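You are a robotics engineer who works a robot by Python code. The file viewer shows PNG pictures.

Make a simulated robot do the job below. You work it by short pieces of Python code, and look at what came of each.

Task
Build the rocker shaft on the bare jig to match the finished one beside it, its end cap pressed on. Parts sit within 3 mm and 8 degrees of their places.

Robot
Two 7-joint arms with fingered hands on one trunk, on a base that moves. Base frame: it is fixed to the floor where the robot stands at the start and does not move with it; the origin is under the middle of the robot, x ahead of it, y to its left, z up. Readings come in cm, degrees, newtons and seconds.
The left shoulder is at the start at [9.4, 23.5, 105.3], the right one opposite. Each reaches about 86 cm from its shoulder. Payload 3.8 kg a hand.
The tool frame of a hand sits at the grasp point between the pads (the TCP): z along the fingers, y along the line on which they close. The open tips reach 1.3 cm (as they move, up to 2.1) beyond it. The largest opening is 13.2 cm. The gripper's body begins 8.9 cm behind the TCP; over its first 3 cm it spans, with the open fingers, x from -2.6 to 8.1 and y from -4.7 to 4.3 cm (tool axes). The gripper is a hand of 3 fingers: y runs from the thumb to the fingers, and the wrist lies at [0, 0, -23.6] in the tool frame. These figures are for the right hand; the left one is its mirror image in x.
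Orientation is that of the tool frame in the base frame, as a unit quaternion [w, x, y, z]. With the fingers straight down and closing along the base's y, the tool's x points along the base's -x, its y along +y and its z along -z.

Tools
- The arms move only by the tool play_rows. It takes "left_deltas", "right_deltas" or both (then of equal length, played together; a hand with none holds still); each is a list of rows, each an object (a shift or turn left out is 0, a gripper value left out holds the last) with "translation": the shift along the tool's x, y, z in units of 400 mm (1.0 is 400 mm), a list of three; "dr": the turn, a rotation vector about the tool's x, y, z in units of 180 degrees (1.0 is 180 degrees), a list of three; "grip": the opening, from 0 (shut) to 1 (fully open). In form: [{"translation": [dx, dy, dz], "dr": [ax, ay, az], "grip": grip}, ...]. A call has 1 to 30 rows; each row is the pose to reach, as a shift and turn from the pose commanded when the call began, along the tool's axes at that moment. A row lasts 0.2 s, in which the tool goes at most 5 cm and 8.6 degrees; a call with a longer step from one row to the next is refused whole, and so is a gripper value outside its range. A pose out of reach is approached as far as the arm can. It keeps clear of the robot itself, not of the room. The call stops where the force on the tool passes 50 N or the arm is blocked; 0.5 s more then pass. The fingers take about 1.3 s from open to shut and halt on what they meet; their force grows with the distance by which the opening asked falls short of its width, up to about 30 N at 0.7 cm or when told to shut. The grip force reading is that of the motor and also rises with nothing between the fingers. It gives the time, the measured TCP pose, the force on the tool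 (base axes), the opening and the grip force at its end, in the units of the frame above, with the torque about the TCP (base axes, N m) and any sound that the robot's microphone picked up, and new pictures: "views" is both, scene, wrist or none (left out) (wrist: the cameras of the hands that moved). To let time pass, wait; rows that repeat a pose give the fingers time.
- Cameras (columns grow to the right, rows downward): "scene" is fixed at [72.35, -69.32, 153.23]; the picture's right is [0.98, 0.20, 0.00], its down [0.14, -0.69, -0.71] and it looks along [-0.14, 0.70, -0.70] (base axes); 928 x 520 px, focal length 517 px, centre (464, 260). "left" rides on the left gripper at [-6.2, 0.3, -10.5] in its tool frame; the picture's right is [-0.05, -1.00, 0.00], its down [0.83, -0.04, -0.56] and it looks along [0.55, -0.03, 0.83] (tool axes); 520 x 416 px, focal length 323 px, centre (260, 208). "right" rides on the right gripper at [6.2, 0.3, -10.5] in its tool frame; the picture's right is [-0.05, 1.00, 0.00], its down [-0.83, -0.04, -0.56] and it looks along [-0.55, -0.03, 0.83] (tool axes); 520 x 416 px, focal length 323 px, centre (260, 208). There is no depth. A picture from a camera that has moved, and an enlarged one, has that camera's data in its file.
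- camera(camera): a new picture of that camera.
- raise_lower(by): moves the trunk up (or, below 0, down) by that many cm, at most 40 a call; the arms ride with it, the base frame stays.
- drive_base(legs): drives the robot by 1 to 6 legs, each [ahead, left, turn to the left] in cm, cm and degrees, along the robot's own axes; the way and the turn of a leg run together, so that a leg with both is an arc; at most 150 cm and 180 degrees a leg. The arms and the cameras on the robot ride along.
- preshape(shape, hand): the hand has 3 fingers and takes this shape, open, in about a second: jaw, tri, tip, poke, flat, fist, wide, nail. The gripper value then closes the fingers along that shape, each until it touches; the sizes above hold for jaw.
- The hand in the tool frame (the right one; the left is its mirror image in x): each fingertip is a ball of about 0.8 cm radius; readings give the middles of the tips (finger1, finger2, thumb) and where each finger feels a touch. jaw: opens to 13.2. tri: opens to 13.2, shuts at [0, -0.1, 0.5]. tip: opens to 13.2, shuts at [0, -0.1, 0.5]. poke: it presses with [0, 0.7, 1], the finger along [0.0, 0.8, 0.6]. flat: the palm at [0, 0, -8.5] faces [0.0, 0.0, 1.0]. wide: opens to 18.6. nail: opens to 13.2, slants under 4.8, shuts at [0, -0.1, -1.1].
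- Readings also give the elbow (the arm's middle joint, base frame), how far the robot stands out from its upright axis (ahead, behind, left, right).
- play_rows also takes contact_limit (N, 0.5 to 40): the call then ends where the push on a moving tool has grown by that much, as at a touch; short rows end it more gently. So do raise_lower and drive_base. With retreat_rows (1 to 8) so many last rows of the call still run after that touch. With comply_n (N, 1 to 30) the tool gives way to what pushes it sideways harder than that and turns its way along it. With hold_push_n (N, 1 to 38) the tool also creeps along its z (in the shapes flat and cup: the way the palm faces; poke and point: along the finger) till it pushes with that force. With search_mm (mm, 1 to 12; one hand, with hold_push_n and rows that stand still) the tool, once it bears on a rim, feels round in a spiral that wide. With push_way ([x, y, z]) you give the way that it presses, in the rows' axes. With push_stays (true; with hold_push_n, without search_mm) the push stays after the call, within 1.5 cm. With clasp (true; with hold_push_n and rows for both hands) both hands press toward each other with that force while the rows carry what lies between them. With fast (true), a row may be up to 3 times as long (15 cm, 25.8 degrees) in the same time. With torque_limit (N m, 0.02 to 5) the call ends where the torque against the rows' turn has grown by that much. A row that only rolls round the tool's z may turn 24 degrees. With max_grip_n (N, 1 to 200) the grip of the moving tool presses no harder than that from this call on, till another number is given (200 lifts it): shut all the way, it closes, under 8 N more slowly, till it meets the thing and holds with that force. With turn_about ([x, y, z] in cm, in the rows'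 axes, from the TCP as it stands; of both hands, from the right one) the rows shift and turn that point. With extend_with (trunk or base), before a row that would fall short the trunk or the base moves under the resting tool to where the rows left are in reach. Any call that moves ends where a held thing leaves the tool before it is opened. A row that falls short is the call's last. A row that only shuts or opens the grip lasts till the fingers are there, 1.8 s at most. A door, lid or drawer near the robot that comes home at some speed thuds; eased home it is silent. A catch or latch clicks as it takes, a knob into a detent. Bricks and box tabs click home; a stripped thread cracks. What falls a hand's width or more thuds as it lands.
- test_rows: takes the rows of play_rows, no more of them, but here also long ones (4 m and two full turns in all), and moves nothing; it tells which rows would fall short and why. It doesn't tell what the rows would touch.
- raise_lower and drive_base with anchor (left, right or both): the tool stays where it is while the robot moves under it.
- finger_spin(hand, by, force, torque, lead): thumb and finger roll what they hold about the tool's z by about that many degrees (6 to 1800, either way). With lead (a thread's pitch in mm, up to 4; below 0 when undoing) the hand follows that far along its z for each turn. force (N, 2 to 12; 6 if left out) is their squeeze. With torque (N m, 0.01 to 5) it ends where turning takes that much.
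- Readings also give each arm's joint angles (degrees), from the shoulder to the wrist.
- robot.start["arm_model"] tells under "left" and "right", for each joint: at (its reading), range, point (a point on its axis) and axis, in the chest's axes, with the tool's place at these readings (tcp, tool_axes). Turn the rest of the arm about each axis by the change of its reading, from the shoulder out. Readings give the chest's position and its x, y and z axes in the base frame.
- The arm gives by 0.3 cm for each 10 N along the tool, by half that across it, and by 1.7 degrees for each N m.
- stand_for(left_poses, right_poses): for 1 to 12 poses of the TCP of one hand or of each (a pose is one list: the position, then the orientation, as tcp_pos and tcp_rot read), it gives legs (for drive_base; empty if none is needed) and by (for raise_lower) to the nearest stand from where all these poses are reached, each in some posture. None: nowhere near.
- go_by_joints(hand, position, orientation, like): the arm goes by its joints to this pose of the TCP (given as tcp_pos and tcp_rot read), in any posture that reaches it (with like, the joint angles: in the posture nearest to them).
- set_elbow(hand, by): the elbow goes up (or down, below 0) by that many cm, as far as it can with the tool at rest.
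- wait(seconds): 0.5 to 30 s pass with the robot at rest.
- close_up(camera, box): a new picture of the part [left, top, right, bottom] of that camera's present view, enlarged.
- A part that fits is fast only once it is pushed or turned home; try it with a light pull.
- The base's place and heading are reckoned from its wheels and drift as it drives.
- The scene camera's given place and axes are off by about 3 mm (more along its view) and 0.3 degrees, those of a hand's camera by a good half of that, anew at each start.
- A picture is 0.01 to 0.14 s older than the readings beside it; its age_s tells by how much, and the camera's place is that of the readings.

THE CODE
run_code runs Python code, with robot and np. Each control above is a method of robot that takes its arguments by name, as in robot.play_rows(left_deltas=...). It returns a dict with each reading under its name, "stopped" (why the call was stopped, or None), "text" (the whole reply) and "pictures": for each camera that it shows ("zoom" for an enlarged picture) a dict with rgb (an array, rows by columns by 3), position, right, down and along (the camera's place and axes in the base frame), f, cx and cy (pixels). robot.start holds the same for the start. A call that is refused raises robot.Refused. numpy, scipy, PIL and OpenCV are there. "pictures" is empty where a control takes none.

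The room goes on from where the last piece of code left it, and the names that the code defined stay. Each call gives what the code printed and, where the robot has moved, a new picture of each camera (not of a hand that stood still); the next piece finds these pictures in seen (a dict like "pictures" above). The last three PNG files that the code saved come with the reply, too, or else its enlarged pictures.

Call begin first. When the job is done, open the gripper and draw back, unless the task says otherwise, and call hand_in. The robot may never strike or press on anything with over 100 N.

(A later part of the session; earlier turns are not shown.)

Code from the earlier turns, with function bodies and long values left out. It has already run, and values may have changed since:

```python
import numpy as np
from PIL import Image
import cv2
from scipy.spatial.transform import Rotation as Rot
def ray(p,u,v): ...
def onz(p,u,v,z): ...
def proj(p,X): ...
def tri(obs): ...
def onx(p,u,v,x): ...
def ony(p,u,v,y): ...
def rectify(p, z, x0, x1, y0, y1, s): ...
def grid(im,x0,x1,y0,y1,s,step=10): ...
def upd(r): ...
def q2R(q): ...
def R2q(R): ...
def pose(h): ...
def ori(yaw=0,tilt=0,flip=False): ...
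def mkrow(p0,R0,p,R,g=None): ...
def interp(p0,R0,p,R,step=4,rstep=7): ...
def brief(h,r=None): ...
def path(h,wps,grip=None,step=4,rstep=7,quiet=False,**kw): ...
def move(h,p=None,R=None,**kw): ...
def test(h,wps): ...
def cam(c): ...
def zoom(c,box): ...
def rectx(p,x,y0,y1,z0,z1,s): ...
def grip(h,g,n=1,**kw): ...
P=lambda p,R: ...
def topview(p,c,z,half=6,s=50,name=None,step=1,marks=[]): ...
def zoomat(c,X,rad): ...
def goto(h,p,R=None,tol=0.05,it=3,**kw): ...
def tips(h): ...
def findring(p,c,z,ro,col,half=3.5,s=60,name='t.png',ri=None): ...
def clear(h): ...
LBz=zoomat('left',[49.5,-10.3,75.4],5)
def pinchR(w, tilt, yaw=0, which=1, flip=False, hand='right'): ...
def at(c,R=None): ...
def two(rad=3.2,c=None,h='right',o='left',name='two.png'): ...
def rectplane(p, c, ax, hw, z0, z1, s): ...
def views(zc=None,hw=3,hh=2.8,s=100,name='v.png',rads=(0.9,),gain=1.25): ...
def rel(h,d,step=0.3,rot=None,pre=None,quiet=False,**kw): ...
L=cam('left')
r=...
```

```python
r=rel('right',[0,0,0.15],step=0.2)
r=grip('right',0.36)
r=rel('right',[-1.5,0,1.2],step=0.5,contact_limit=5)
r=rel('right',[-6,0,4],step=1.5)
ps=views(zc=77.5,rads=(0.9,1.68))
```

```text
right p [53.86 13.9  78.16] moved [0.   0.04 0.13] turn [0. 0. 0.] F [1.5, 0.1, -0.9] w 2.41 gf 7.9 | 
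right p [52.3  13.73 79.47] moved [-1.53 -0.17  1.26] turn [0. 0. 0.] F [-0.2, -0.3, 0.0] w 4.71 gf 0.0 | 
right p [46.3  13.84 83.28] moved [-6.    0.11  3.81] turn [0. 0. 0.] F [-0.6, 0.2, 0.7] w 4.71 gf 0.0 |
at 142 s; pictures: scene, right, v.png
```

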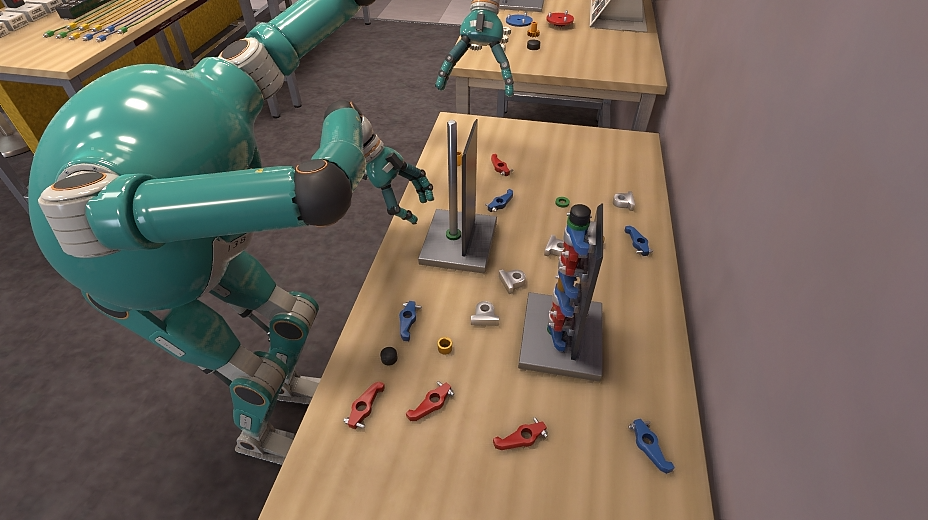

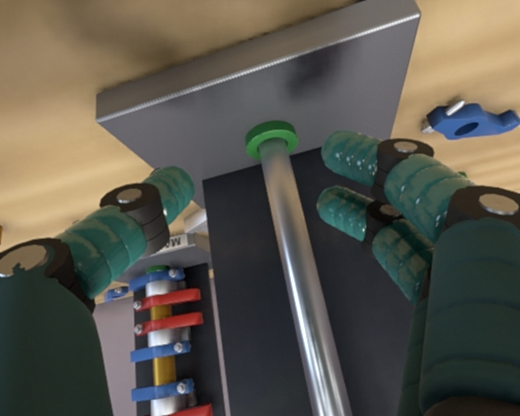

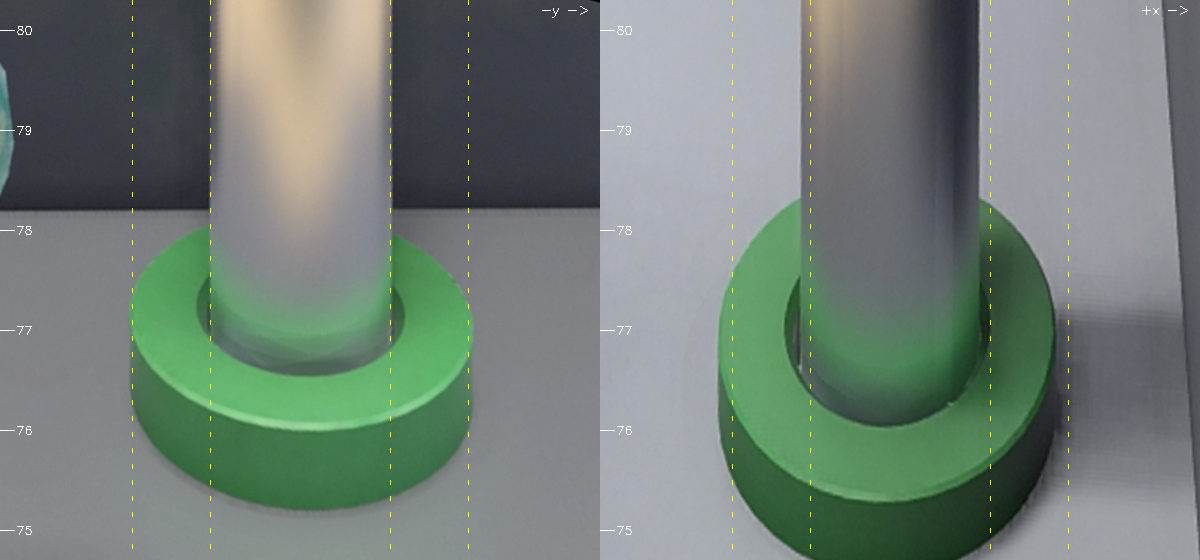

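```python
from scipy.optimize import minimize
TZ=74.05
def arc(r,a0,a1,n=10): return [(r*np.cos(a),r*np.sin(a)) for a in np.radians(np.linspace(a0,a1,n))]
# part frame = final pose: x toward the plate, y to the left
_uv=[(-3.3,-0.62)]+arc(1.57,-135,-45)+[(4.6,-0.07),(5.25,0.58),(5.15,1.67),(4.2,1.68),(3.9,0.92)]+arc(1.57,45,135)+[(-3.3,0.65)]
OUT={'blue':np.array([(v,-u) for u,v in _uv]),'red':np.array([(v,u) for u,v in _uv]),
     'green':np.array(arc(1.69,0,350,36)),'gold':np.array(arc(1.3,0,350,36)),'long':np.array(arc(1.3,0,350,36))}
HT={'blue':1.4,'red':1.4,'green':0.85,'gold':1.8,'long':3.2,'ped':1.8}
HOLE=np.array(arc(0.93,0,350,36))
def cmask(rgb,kind):
    im=cv2.GaussianBlur(rgb.astype(np.float32),(0,0),1.0)+4; R_,G_,B_=im[...,0],im[...,1],im[...,2]
    if kind=='blue': return (B_>R_*1.35)&(B_>G_*1.2)
    if kind=='red': return (R_>G_*1.9)&(R_>B_*1.9)
    if kind=='green': return (G_>R_*1.2)&(G_>B_*1.25)
    if kind in('gold','long'): return (R_>B_*2.3)&(G_>B_*1.6)&(R_<G_*1.8)
def teal(rgb):
    im=cv2.GaussianBlur(rgb.astype(np.float32),(0,0),1.5)+4; R_,G_,B_=im[...,0],im[...,1],im[...,2]
    return (G_>R_*1.2)&(B_>R_*1.15)&(B_<G_*1.2)
def partpts(kind,c,Rp):
    # c = centre of the bottom face
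    def f(o,z): return np.c_[o,np.full(len(o),z)]@Rp.T+c
    return f(OUT[kind],0),f(OUT[kind],HT[kind]),f(HOLE,0),f(HOLE,HT[kind])
def sil(p,kind,c,Rp):
    b,t,hb,ht=[np.round((proj(p,a)-0.5)*16).astype(np.int32) for a in partpts(kind,c,Rp)]
    m=np.zeros(p['rgb'].shape[:2],np.uint8)
    cv2.fillPoly(m,[b],255,shift=4); cv2.fillPoly(m,[t],255,shift=4)
    for i in range(len(b)): j=(i+1)%len(b); cv2.fillConvexPoly(m,np.array([b[i],b[j],t[j],t[i]]),255,shift=4)
    h1=np.zeros_like(m);h2=np.zeros_like(m); cv2.fillPoly(h1,[hb],255,shift=4); cv2.fillPoly(h2,[ht],255,shift=4)
    return (m>0)&~((h1>0)&(h2>0))
def Rz(a): return Rot.from_euler('z',a,degrees=True).as_matrix()
def drawpart(p,kind,c,Rp):
    im=np.clip(255*(p['rgb']/255.)**0.75,0,255).astype(np.uint8).copy()
    b,t,hb,ht=[np.round((proj(p,a)-0.5)*16).astype(np.int32) for a in partpts(kind,c,Rp)]
    cv2.polylines(im,[t,ht],True,(255,255,0),1,cv2.LINE_AA,shift=4); cv2.polylines(im,[b],True,(0,255,255),1,cv2.LINE_AA,shift=4)
    return im
def fit(p,kind,x,y,yaw=0,z=None,name='f.png',span=1.0):
    z=TZ if z is None else z
    M=cmask(p['rgb'],kind); W=~cv2.dilate(teal(p['rgb']).astype(np.uint8),np.ones((5,5))).astype(bool)
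    Wt=np.where(M,1.0,-1.0)*W
    Wt=cv2.GaussianBlur(Wt.astype(np.float32),(0,0),1.5)
    def cost(v): return -float(Wt[sil(p,kind,np.array([v[0],v[1],z]),Rz(v[2]*10))].sum())
    v=np.array([x,y,yaw/10.])
    for sp in (0.5*span,0.12):
        v=minimize(cost,v,method='Nelder-Mead',options={'initial_simplex':np.vstack([v,v+sp*np.eye(3)]),'xatol':0.004,'fatol':1}).x
    S_=sil(p,kind,np.array([v[0],v[1],z]),Rz(v[2]*10))
    print('fit',kind,v*[1,1,10],'cover %.2f'%((S_&M&W).sum()/max(1,(S_&W).sum())))
    if name: Image.fromarray(drawpart(p,kind,np.array([v[0],v[1],z]),Rz(v[2]*10))).save(name)
    return v*[1,1,10]
print(fit(LBz,'blue',49.6,-9,0,name='a.png'))
r=path('right',[([42,5,86],ori(0,25)),([47,-10,81],ori(0,15))],grip=0.8,step=3)
Pz=zoomat('right',[49.6,-10,75],4.6)
print(fit(Pz,'blue',49.6,-9,0,name='b.png'))
```

```text
fit blue [49.63 -8.97 -0.18] cover 0.97
[49.63 -8.97 -0.18]
right p [ 46.96 -10.16  81.03] z [ 0.25  0.   -0.97] y [0. 1. 0.] F [-0.1, -0.5, -0.3] w 10.43 gf 0.0 J [111.9, 60.5, -78.3, 124.2, 75.8, -83.4, 0.5] el [37.43, -39.65, 107.0] stop None
fit blue [49.75 -9.14 -0.66] cover 0.96
[49.75 -9.14 -0.66]
at 144 s; pictures: scene, right, a.png, b.png
```

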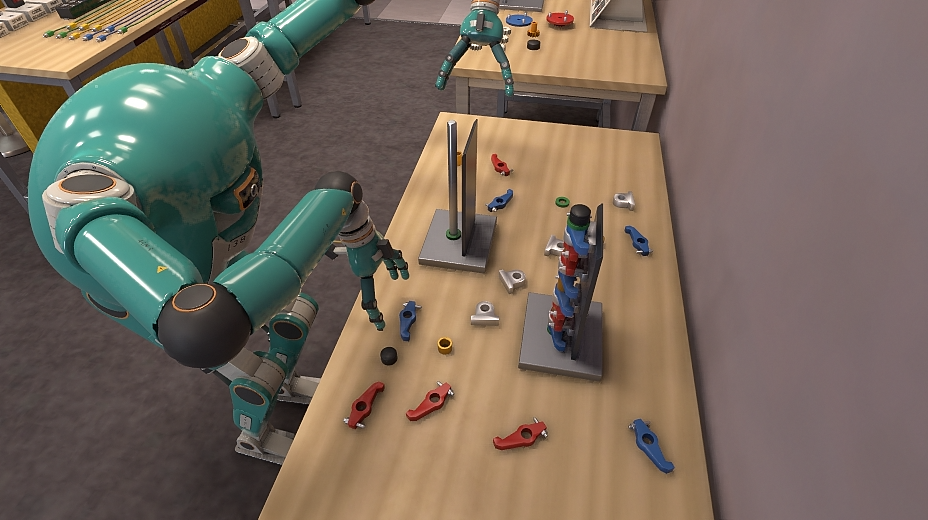

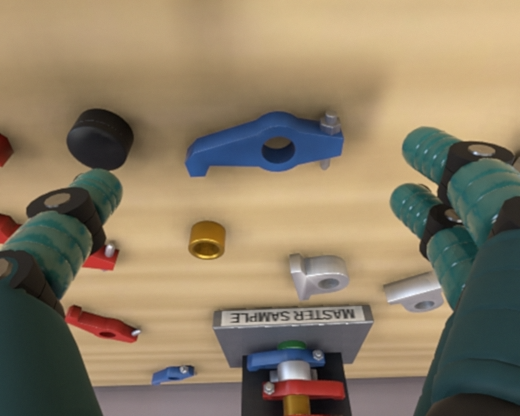

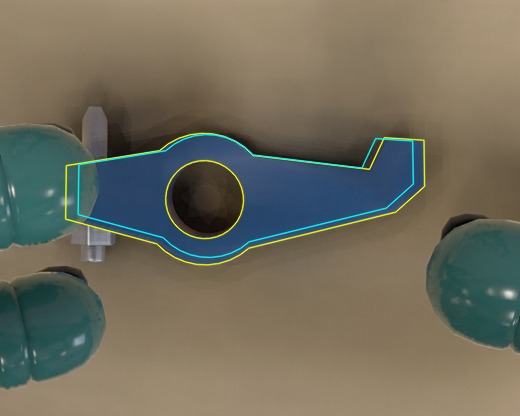

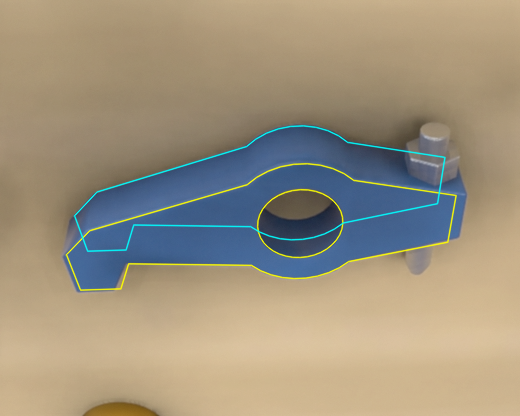

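```python
_uv[0]=(-3.5,-0.55); _uv[-1]=(-3.5,0.58)
OUT['blue']=np.array([(v,-u) for u,v in _uv]); OUT['red']=np.array([(v,u) for u,v in _uv])
B=fit(Pz,'blue',49.7,-9.1,0,name=None)
def pinchpose(T,Fg,part,tilt,zc,which=1,flip=False):
    # T, Fg: thumb and finger ball centres in the part frame (x,y); part=(x,y,yaw)
    Rp=Rz(part[2]); T=Rp@np.r_[T,0]+[part[0],part[1],zc]; Fg=Rp@np.r_[Fg,0]+[part[0],part[1],zc]
    d=Fg-T; w=np.linalg.norm(d)
    if flip: d=-d
    yaw=np.degrees(np.arctan2(-d[0],d[1]))
    R,mid=pinchR(w,tilt,yaw,which,flip)
    return (T+Fg)/2-R@mid,R,w
pg,Rg,w=pinchpose((1.0,-6.05),(0.05,4.3),B,45,TZ+1.0)
print(pg,w)
r=move('right',pg+[-1,0,4],Rg,grip=(w-1.6+0.9)/13.2)
r=grip('right',(w-1.6+0.9)/13.2)
r=goto('right',pg+[0,0,0.6],Rg,step=1)
print(tips('right'))
r=rel('right',[0,0,-0.9],step=0.1,contact_limit=3.5)
print(tips('right'),r.get('right_touch'))
Sz=zoom('scene',[365,280,455,365])
```

```text
fit blue [49.74 -9.16 -0.47] cover 0.95
[ 50.36 -10.05  75.81] 10.393507588874892
right p [49.5  -9.81 79.84] z [ 0.71  0.07 -0.7 ] y [-0.01  1.    0.09] F [-0.4, 0.1, 0.3] w 9.6 gf 0.0 J [103.3, 59.6, -85.9, 138.4, 30.0, -88.3, 20.5] el [36.84, -40.82, 102.28] stop None
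right p [ 50.31 -10.11  76.37] z [ 0.7   0.06 -0.71] y [0.   1.   0.09] F [-0.5, -0.5, -0.3] w 9.59 gf 0.1 J [101.2, 58.4, -89.2, 134.6, 25.8, -85.3, 21.3] el [37.09, -40.23, 100.77] stop None
[[ 49.85  -4.41  75.74]
 [ 51.57  -4.5   77.33]
 [ 50.56 -15.9   75.56]]
right p [ 50.16 -10.05  75.91] moved [-0.15  0.06 -0.46] turn [-0.27  0.01 -0.24] F [-0.1, 0.1, 2.7] w 9.7 gf 0.0 | stopped in row 9 (right hand): the force on the tool changed by as muc
[[ 49.72  -4.35  75.25]
 [ 51.45  -4.44  76.84]
 [ 50.48 -15.82  75.  ]] [None, None, [0.56, -6.38, 1.34]]
at 151 s; pictures: scene, right, 234_zoom.png
```

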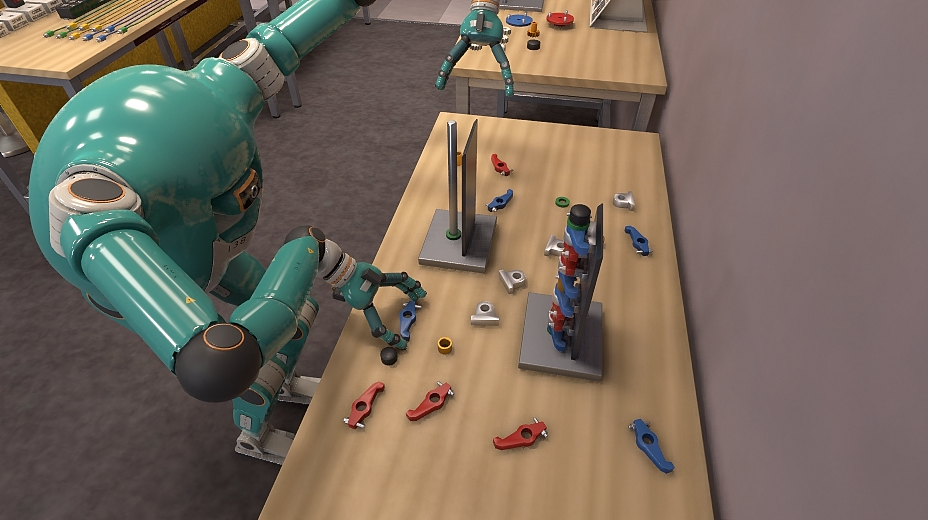

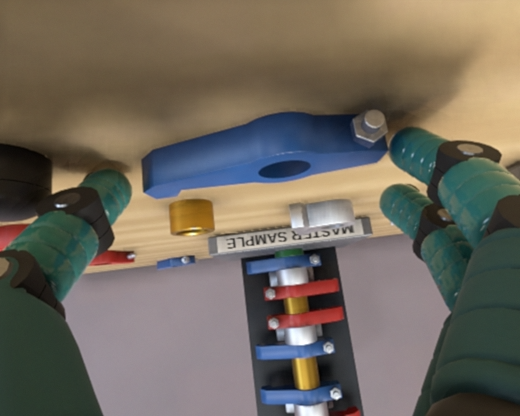

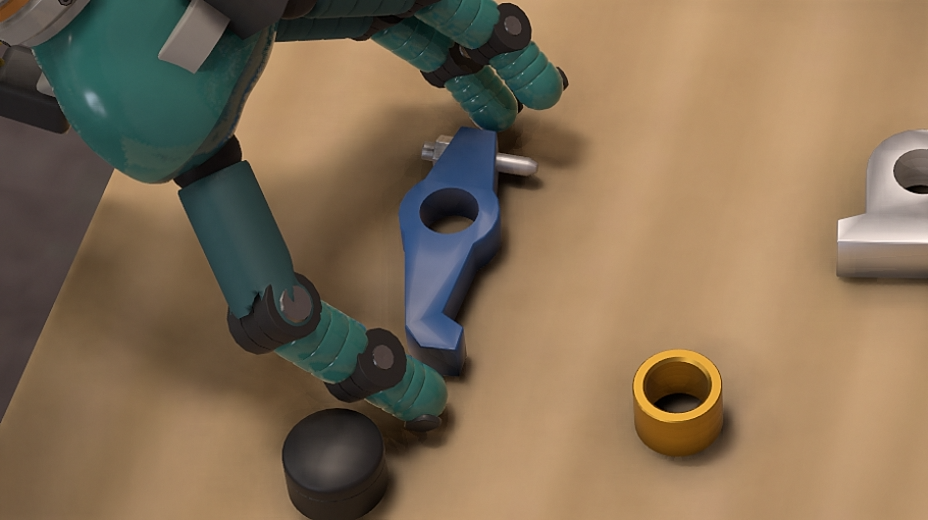

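```python
r=rel('right',[0.15,0,-0.03],rot=[-1.1,0,0])
print(tips('right'),r.get('right_touch'))
r=grip('right',(w-1.6-0.8)/13.2,max_grip_n=12); brief('right'); print(tips('right'),r.get('right_touch'))
A=cam('right')
B2=fit(A,'blue',*B,name='a.png',span=0.4)
p,R=pose('right'); Rh=R.copy(); ct=R.T@(np.array([B2[0],B2[1],TZ])-p); print(ct)
r=rel('right',[0,0,3],step=0.5); print(tips('right'),r.get('right_touch'))
A2=cam('right'); p,R=pose('right')
Image.fromarray(drawpart(A2,'blue',p+R@ct,Rz(B2[2]))).save('b.png')
```

```text
right p [50.44 -9.95 75.8 ] moved [ 0.28  0.1  -0.11] turn [-1.02 -0.26  0.07] F [0.2, 0.3, 0.2] w 9.67 gf 0.1 | 
[[ 50.    -4.26  75.04]
 [ 51.71  -4.32  76.64]
 [ 50.68 -15.55  75.14]] None
right p [50.42 -9.95 75.82] z [ 0.7   0.05 -0.71] y [0.   1.   0.07] F [0.5, 0.3, -0.1] w 8.49 gf 8.5 J [100.8, 57.3, -89.8, 133.7, 25.1, -86.3, 20.9] el [37.28, -39.85, 100.33] stop None
[[ 49.94  -4.86  75.01]
 [ 51.68  -5.06  76.7 ]
 [ 50.66 -15.09  75.17]] [[1.17, 4.6, 0.7], None, [0.07, -4.45, 0.45]]
fit blue [49.97 -9.54  0.54] cover 0.93
[1.58 0.29 0.96]
right p [ 50.5  -10.01  78.83] moved [ 0.08 -0.06  3.01] turn [-0.04 -0.    0.11] F [1.2, 0.0, -0.2] w 7.92 gf 1.1 | 
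[[ 50.01  -4.92  78.02]
 [ 51.74  -5.59  79.57]
 [ 50.75 -15.15  78.19]] [[1.02, 4.34, 0.49], None, [0.08, -4.38, 0.22]]
at 155 s; pictures: scene, right, a.png, b.png
```

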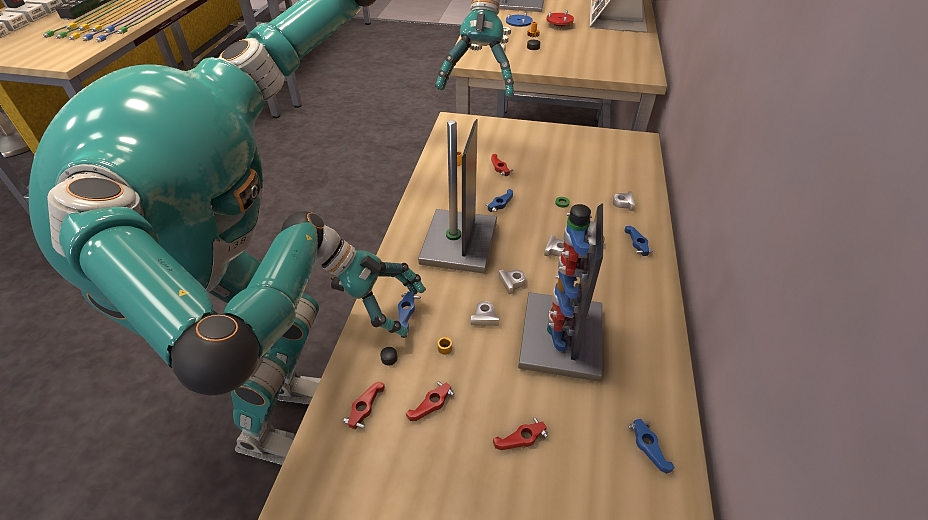

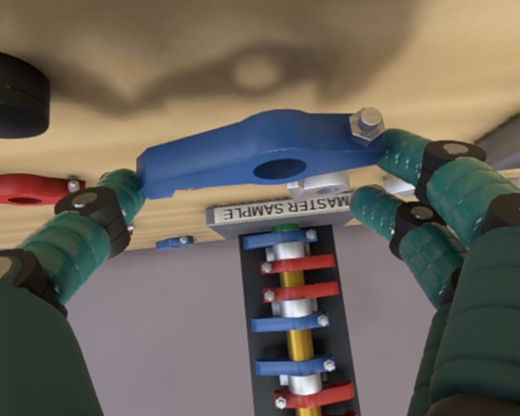

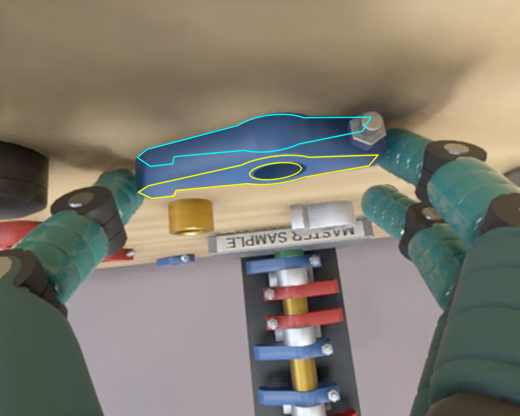

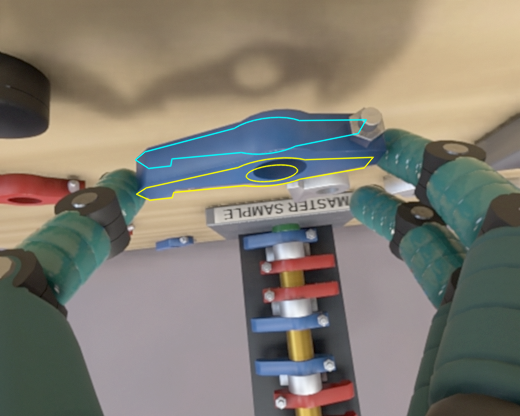

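```python
r=rel('right',[0,0,-2.4],step=0.5)
r=rel('right',[0,0,-0.8],step=0.1,contact_limit=3.5)
print(tips('right'),r.get('right_touch'))
A=cam('right')
r=grip('right',0.5,max_grip_n=12); brief('right'); print(tips('right'),r.get('right_touch'))
r=upd(robot.wait(seconds=1)); brief('right'); print(tips('right'),r.get('right_touch'))
A1=cam('right')
r=rel('right',[0,0,3],step=0.5); print(tips('right'),r.get('right_touch'))
A2=cam('right')
Image.fromarray(np.vstack([cv2.resize(a['rgb'][90:230,100:460],None,fx=2.4,fy=2.4,interpolation=cv2.INTER_CUBIC) for a in (A,A1,A2)])).save('a.png')
```

```text
right p [ 50.56 -10.09  76.44] moved [ 0.06 -0.08 -2.39] turn [ 0.04  0.   -0.11] F [0.1, 0.4, -0.3] w 7.93 gf 0.5 | 
right p [ 50.53 -10.03  75.78] moved [-0.03  0.06 -0.66] turn [ 0.11 -0.    0.04] F [-0.4, 0.0, 1.0] w 7.89 gf 0.2 | stopped in row 8 (right hand): the force on the tool changed by as muc
[[ 50.05  -5.01  74.87]
 [ 51.74  -5.54  76.6 ]
 [ 50.77 -15.17  75.12]] [[1.36, 4.6, 0.83], None, [0.13, -4.48, 0.17]]
right p [ 50.38 -10.    75.77] z [ 0.7   0.05 -0.71] y [0.   1.   0.07] F [-0.3, -0.5, 1.0] w 7.2 gf 11.6 J [99.9, 57.3, -88.8, 133.9, 24.9, -86.6, 20.3] el [36.84, -39.94, 100.16] stop None
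[[ 49.85  -4.74  74.97]
 [ 51.68  -6.79  76.49]
 [ 50.62 -14.85  75.16]] [[1.11, 4.61, 0.52], None, [0.15, -4.12, 0.31]]
right p [ 50.4  -10.    75.77] z [ 0.7   0.05 -0.71] y [0.   1.   0.07] F [-1.0, 0.4, 0.5] w 7.2 gf 12.4 J [99.9, 57.3, -88.8, 133.8, 24.9, -86.6, 20.3] el [36.84, -39.94, 100.16] stop None
[[ 49.87  -4.74  74.97]
 [ 51.6   -6.75  76.55]
 [ 50.64 -14.85  75.16]] [[1.12, 4.56, 0.55], None, [0.03, -4.04, 0.31]]
right p [50.29 -9.91 78.78] moved [-0.11  0.09  3.01] turn [0. 0. 0.] F [1.1, 0.6, -0.4] w 7.2 gf 11.9 | 
[[ 49.76  -4.65  77.98]
 [ 51.49  -6.66  79.56]
 [ 50.53 -14.76  78.17]] [[1.0, 4.61, 0.47], None, [0.13, -4.14, 0.29]]
at 162 s; pictures: scene, right, a.png
```

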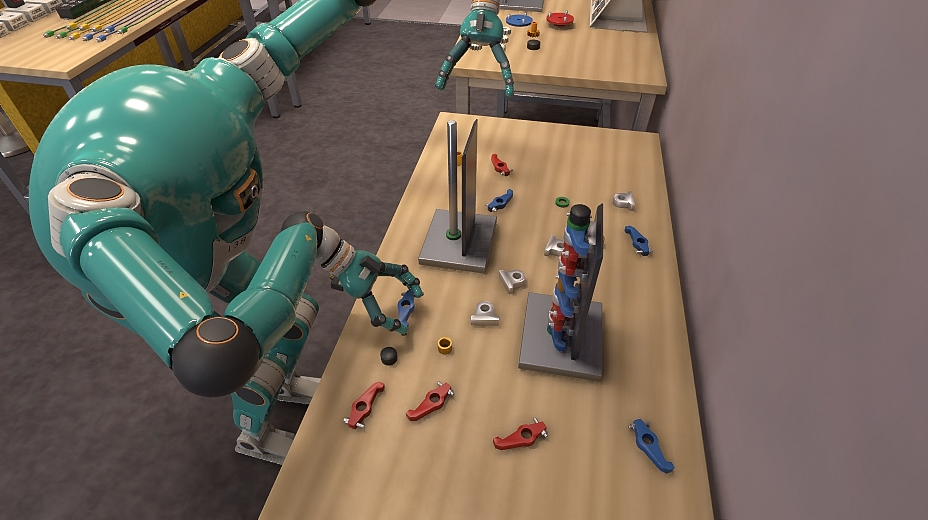

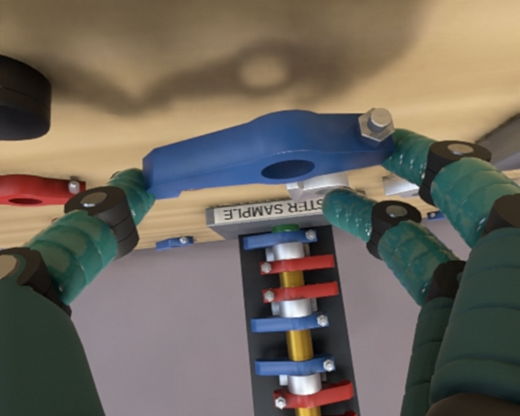

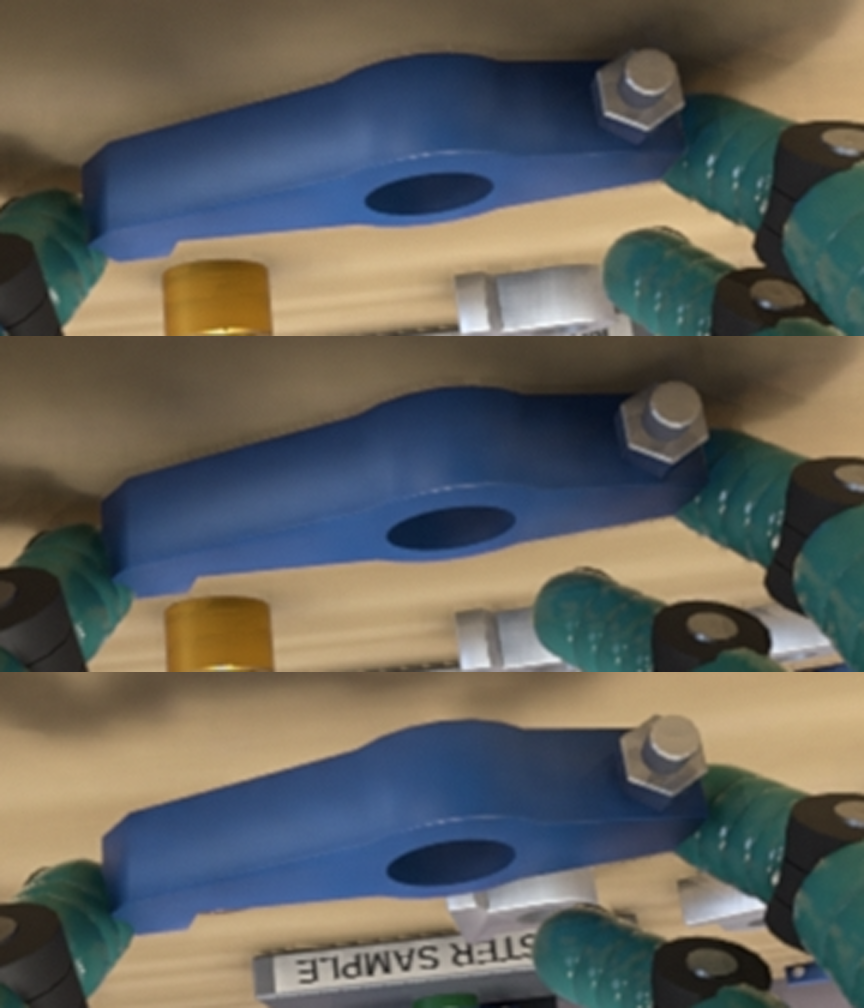

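```python
p,R=pose('right'); Rh=R.copy()
cnow=np.array([49.65,-8.85,TZ+3.0]); ct=R.T@(cnow-p)
r=path('right',[(at([49,-7,92]),Rh),(at([47,2,108]),Rh),(at([53.65,14,107.5]),Rh)],step=3); clear('right')
r=goto('right',at([53.65,14,105.2]),Rh,step=1); print(r.get('right_touch'))
ps=views(zc=105,hw=3.6,hh=3,s=85,rads=(0.9,1.57))
```

```text
right p [ 54.54  12.84 109.19] z [ 0.7   0.04 -0.71] y [0.01 1.   0.07] F [0.2, 0.7, -0.2] w 7.2 gf 12.5 J [146.2, 26.9, -71.7, 86.0, 71.6, -96.1, 0.7] el [37.47, -17.74, 120.67] stop None
  clear {'jig': (8.3, 'hand'), 'master': (28.4, 'hand')}
right p [ 54.32  13.06 106.84] z [ 0.7   0.05 -0.71] y [0.   1.   0.07] F [-0.4, 0.8, -0.9] w 7.2 gf 12.5 J [144.1, 26.7, -72.3, 88.2, 70.1, -95.3, 3.0] el [38.04, -18.09, 119.51] stop None
[[1.14, 4.57, 0.48], None, [0.09, -4.07, 0.36]]
at 168 s; pictures: scene, right, v.png
```

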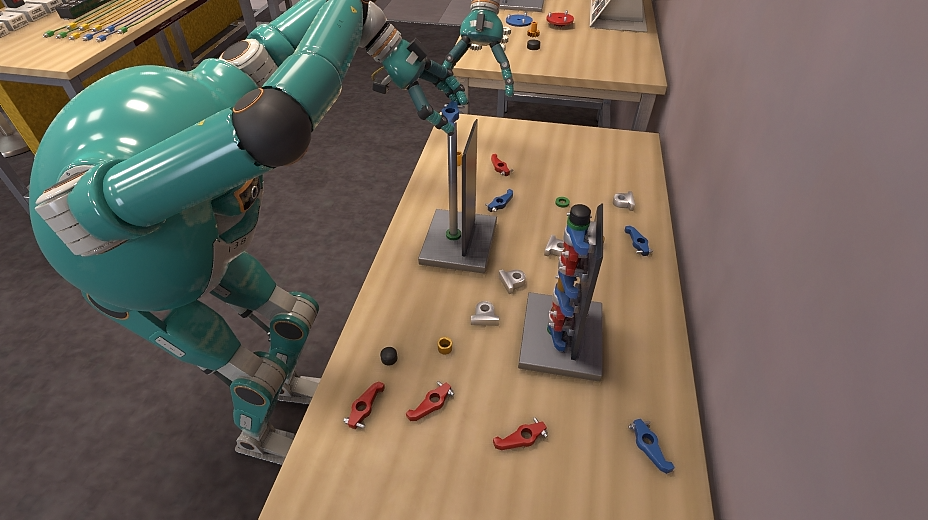

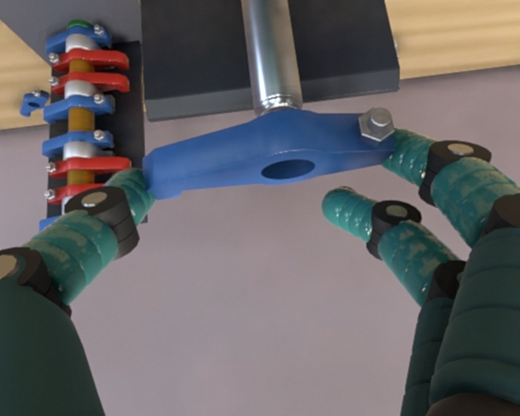

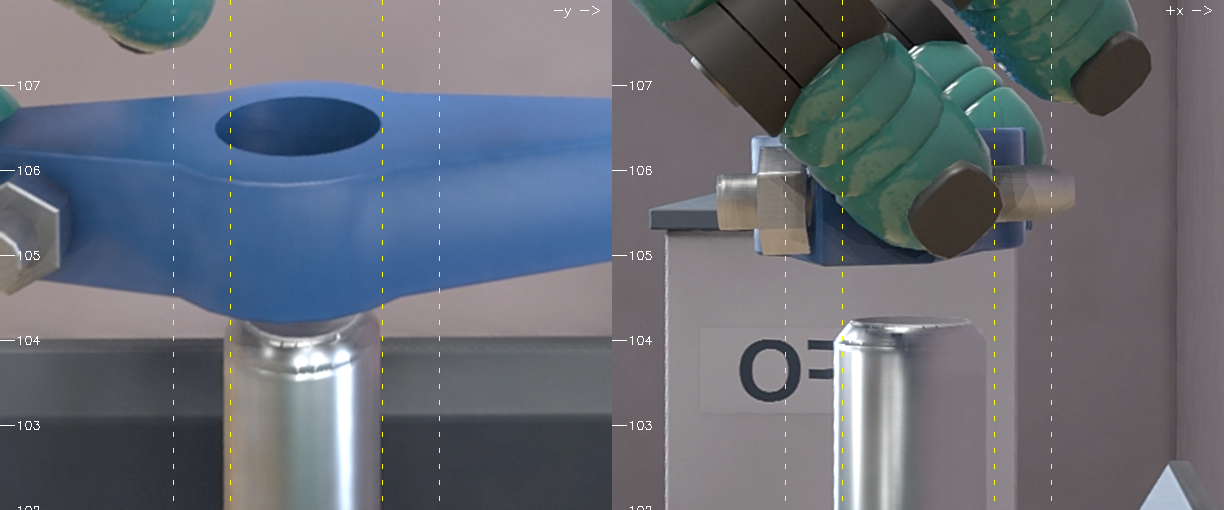

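```python
r=rel('right',[0.31,-0.03,-0.35],rot=[0,1.6,0],step=0.2)
ps=views(zc=105,hw=3.6,hh=3,s=85,rads=(0.9,1.57))
```

```text
right p [ 54.71  13.   106.58] moved [ 0.39 -0.06 -0.26] turn [ 0.05  1.75 -0.04] F [-0.7, 0.1, -0.8] w 7.2 gf 11.4 |
at 169 s; pictures: scene, right, v.png
```

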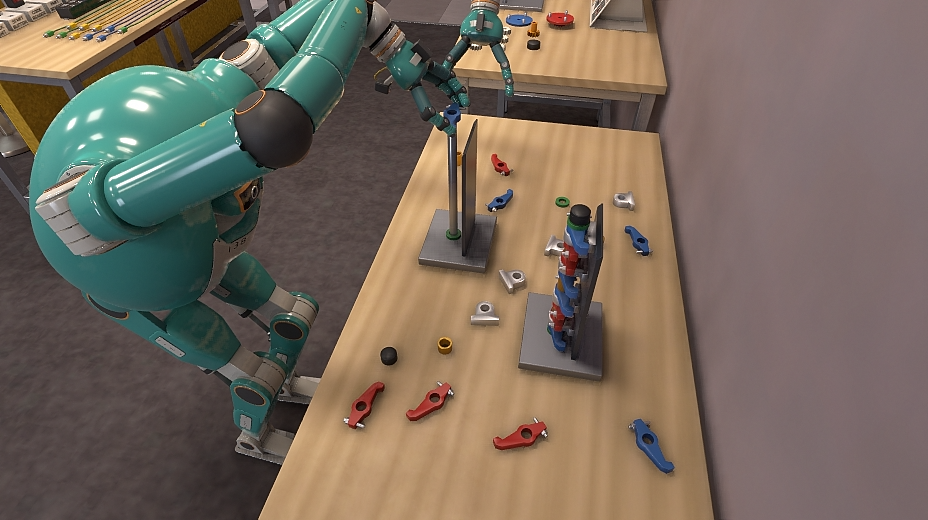

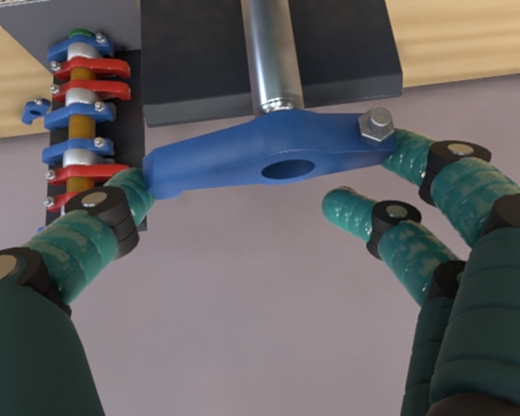

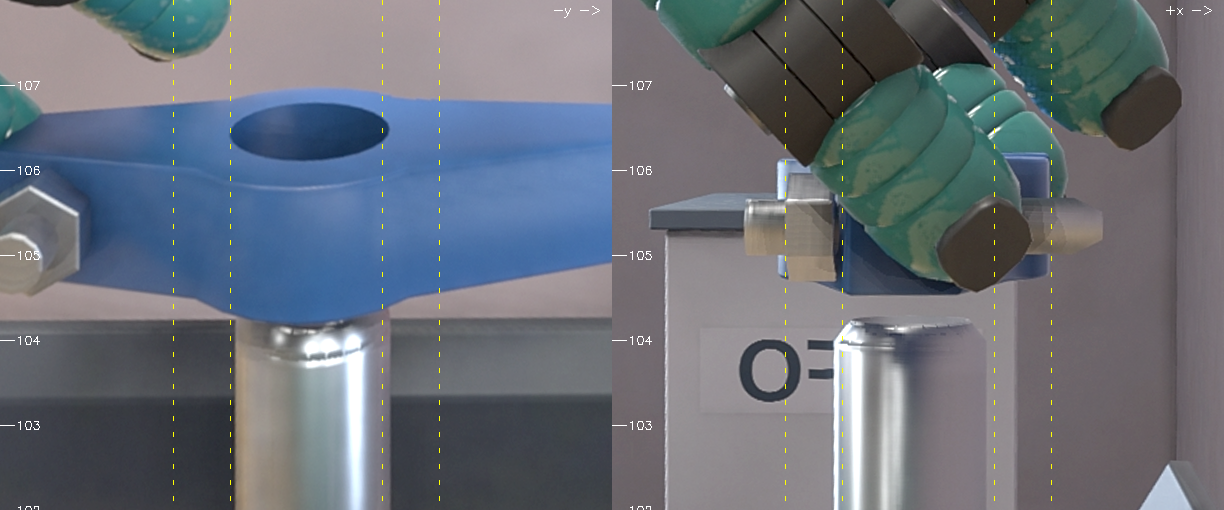

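```python
r=rel('right',[0,0,-2.4],step=0.15,pre=[0,-0.035,0],contact_limit=4)
if not r['stopped']: r=rel('right',[0,0,-2.0],step=0.25,contact_limit=4)
ps=views(zc=102,hw=3.6,hh=3,s=85,rads=(0.9,1.57))
```

```text
right p [ 54.75  12.95 104.2 ] moved [ 0.04 -0.05 -2.38] turn [ 0.   -0.26 -0.01] F [-1.4, 0.6, -0.7] w 7.19 gf 12.1 | 
right p [ 54.65  12.89 102.21] moved [-0.1  -0.06 -1.99] turn [ 0.06 -0.01  0.15] F [-0.1, 0.3, 0.1] w 7.18 gf 11.9 |
at 175 s; pictures: scene, right, v.png
```

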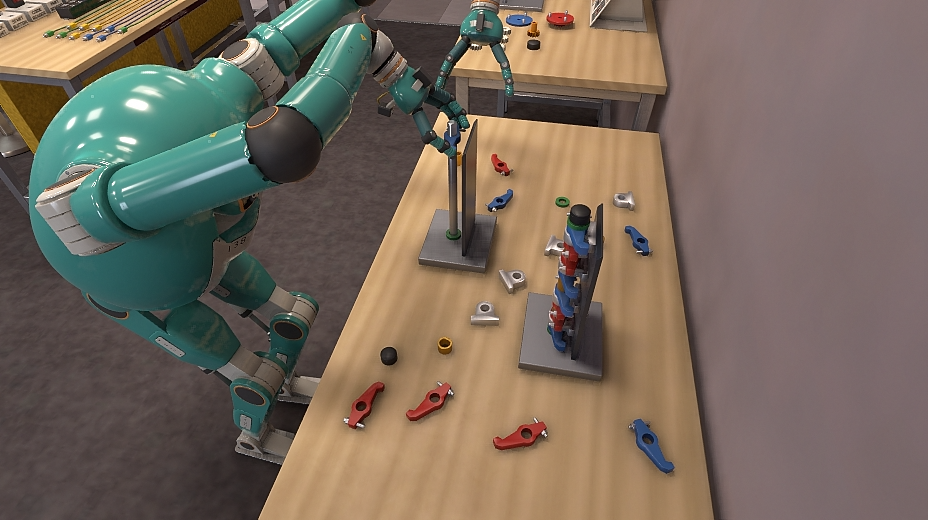

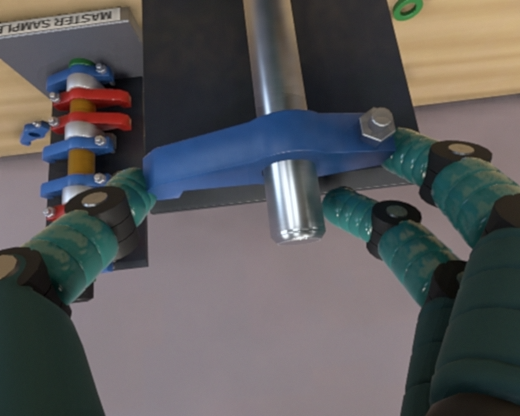

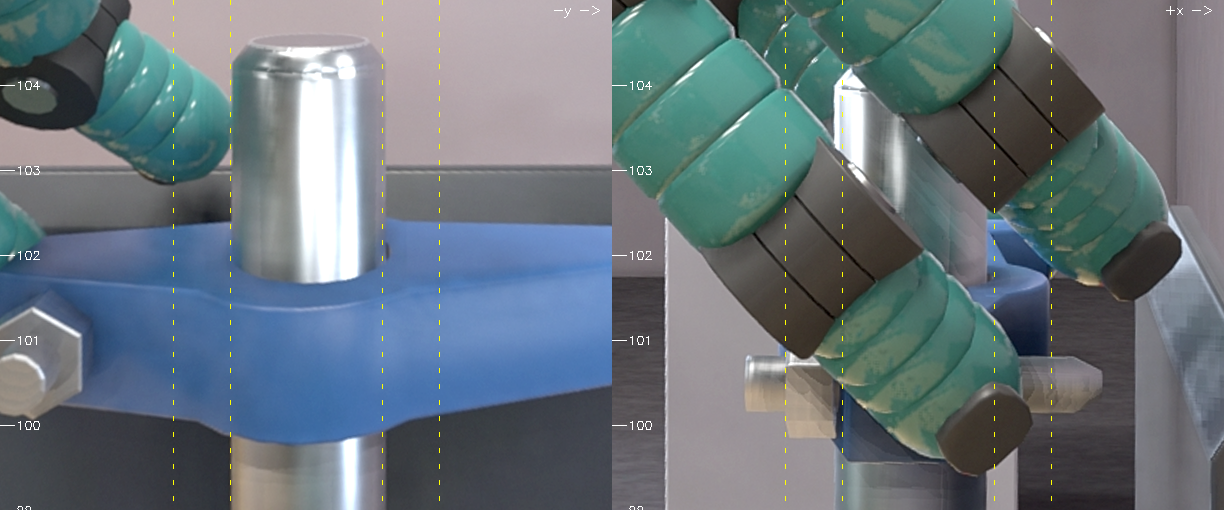

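```python
def about(h,c,rot,d=(0,0,0),**kw):
    p,R=pose(h); c=np.array(c,float); Q=Rot.from_rotvec(np.radians(rot)).as_matrix()
    return rel(h,c+Q@(p-c)-p+np.array(d,float),rot=np.array(rot,float),**kw)
AX=np.array([53.62,13.96,0])
r=about('right',AX,[0,0,4],step=0.05,contact_limit=4)
r=rel('right',[0,0,-3],step=0.25,contact_limit=4)
def slide(h,ztcp,lim=4,step=0.45):
    for i in range(8):
        dz=ztcp-pose(h)[0][2]
        if dz>-0.15: return True
        r=rel(h,[0,0,max(dz,-9)],step=step,contact_limit=lim)
        if r['stopped']: return False
    return False
if not r['stopped']:
    ok=slide('right',80.0)
ps=views(zc=78.5,hw=3.6,hh=3,s=85,rads=(0.9,1.57))
```

```text
right p [ 54.79  13.02 102.07] moved [ 0.14  0.13 -0.14] turn [-0.23 -0.03  3.73] F [0.3, 0.6, -0.5] w 7.18 gf 11.4 | 
right p [54.69 13.11 99.  ] moved [-0.1   0.09 -3.07] turn [0. 0. 0.] F [0.3, -1.5, 0.0] w 7.18 gf 11.9 | 
right p [54.76 13.04 90.29] moved [ 0.07 -0.07 -8.71] turn [ 0.07 -0.11  0.14] F [-0.3, -0.3, -1.5] w 7.21 gf 12.3 | 
right p [54.78 13.07 81.14] moved [ 0.02  0.03 -9.15] turn [-0.06  0.   -0.15] F [0.9, -1.6, -0.9] w 7.21 gf 11.6 | 
right p [54.71 13.04 80.09] moved [-0.07 -0.03 -1.05] turn [-0.04  0.1   0.11] F [-0.1, -0.1, 0.0] w 7.21 gf 11.9 |
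at 189 s; pictures: scene, right, v.png
```

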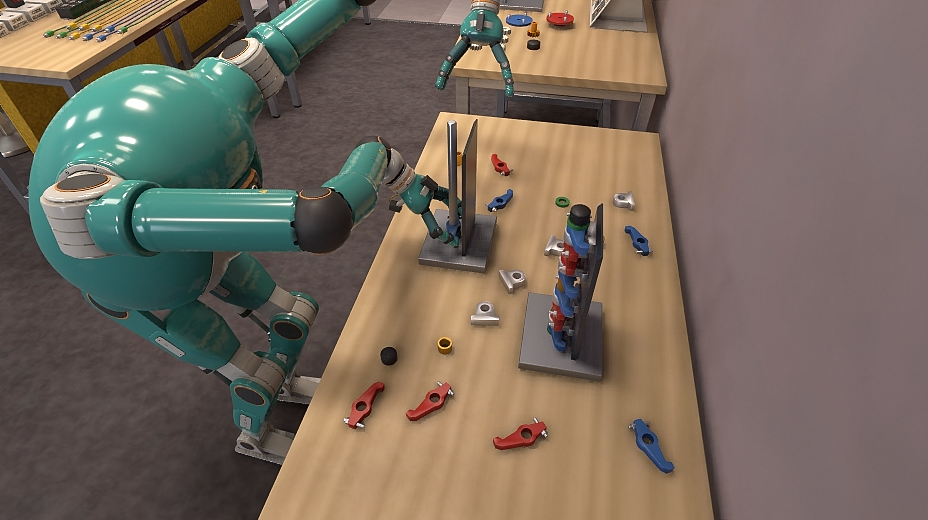

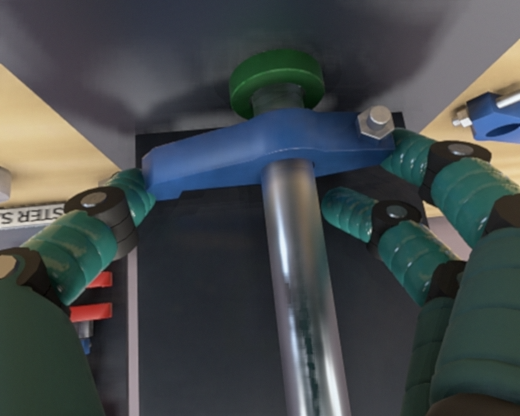

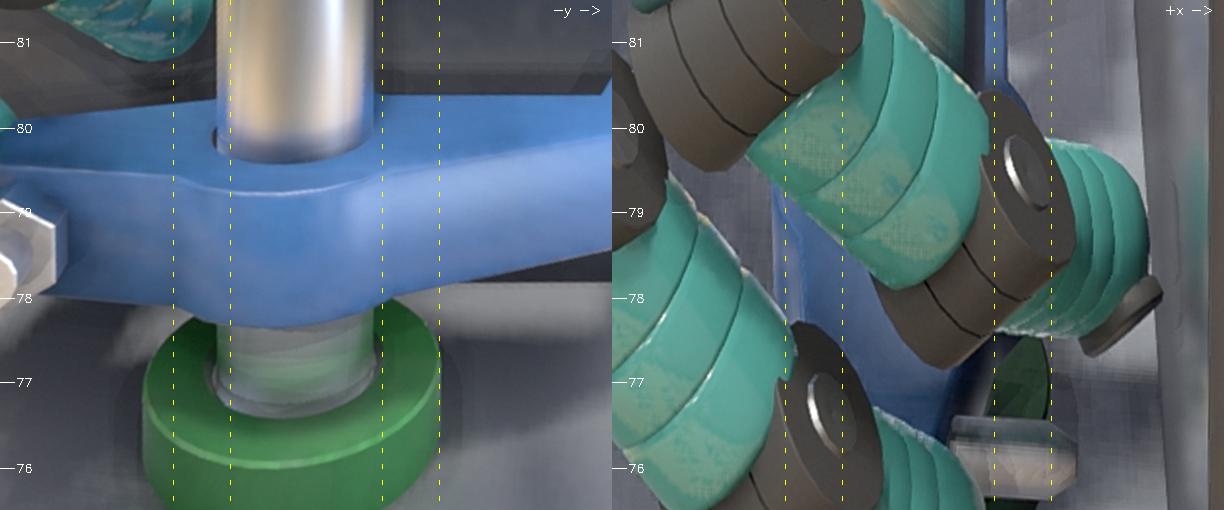

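```python
r=about('right',AX,[0,0,-3.0],step=0.05,contact_limit=3.5)
r=rel('right',[0,0,-1.6],step=0.12,contact_limit=3.5)
print(tips('right'),r.get('right_touch'))
if r['stopped'] and pose('right')[0][2]<79.2:
    r=grip('right',0.73); print(tips('right'),r.get('right_touch'))
    r=rel('right',[-1.5,0,1.5],step=0.4,contact_limit=5)
    r=rel('right',[-6,0,5],step=1.5)
    Pz=zoomat('right',[53.6,13,78],5.5)
    fit(Pz,'blue',53.65,14,0,z=77.0,name='a.png')
    Lz=zoomat('left',[53.6,14,78],5.5)
    fit(Lz,'blue',53.65,14,0,z=77.0,name='b.png')
```

```text
right p [54.67 12.99 80.04] moved [-0.04 -0.05 -0.05] turn [ 0.11 -0.01 -2.79] F [0.1, 0.9, -0.9] w 7.21 gf 12.4 | 
right p [54.73 13.06 78.83] moved [ 0.06  0.07 -1.21] turn [-0.03  0.16 -0.25] F [0.7, -0.1, -0.5] w 7.16 gf 11.9 | stopped in row 14 (right hand): the force on the tool changed by as mu
[[54.09 18.31 78.05]
 [55.89 16.2  79.6 ]
 [55.08  8.33 78.14]] [[1.03, 4.62, 0.46], [-1.62, 3.22, 1.4], [0.14, -4.2, 0.29]]
[[54.17 18.85 78.  ]
 [55.94 18.75 79.67]
 [55.04  7.37 78.17]] [None, [-1.54, 6.09, 1.42], None]
right p [53.12 13.06 80.26] moved [-1.61 -0.01  1.45] turn [ 0.11 -0.    0.04] F [-0.3, 0.1, -0.6] w 9.66 gf 0.0 | 
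right p [47.11 13.06 85.19] moved [-6.01  0.    4.93] turn [-0.04 -0.    0.11] F [-0.1, -0.1, 0.3] w 9.66 gf 0.0 | 
fit blue [54.23 13.86  0.9 ] cover 0.91
fit blue [53.62 14.04  2.68] cover 0.74
at 198 s; pictures: scene, right, a.png, b.png
```

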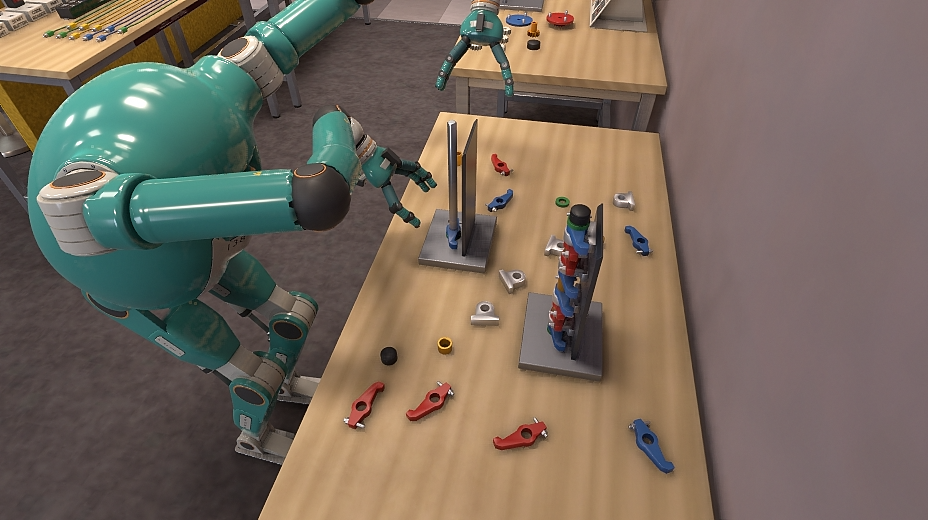

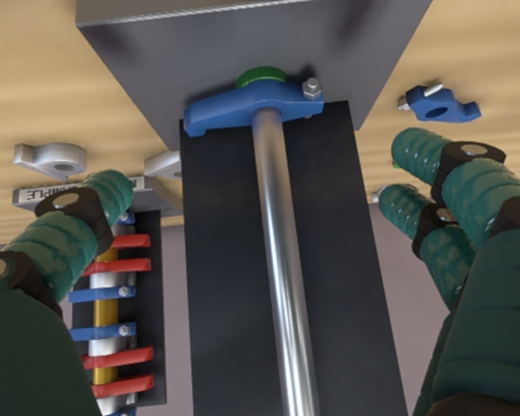

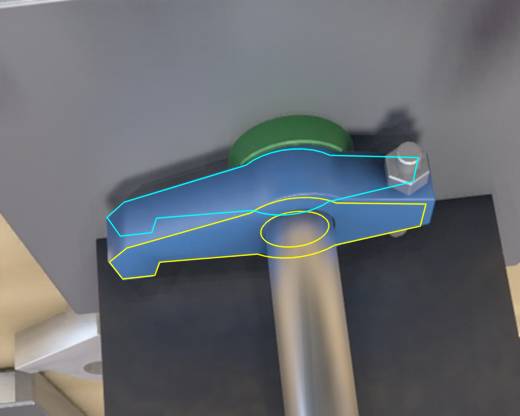

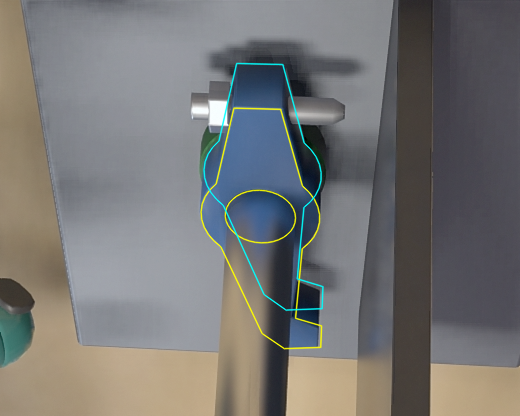

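```python
r=path('right',[([44,2,88],ori(0,25)),([60,-6,84],ori(0,-10))],step=3); clear('right')
Pz=zoomat('right',[63.6,-5.5,75],4.6)
topview(Pz,[63.6,-5.5],75.85,4.5,90,'t.png');
```

```text
right p [59.88 -5.97 83.88] z [-0.18  0.01 -0.98] y [0.   1.   0.01] F [-0.7, -1.1, 0.2] w 9.66 gf 0.0 J [115.4, 34.5, -70.1, 56.4, 95.4, -100.1, -42.3] el [41.74, -25.93, 105.65] stop None
  clear {'jig': (9.6, 'hand'), 'master': (6.5, 'fore')}
at 201 s; pictures: scene, right, t.png
```

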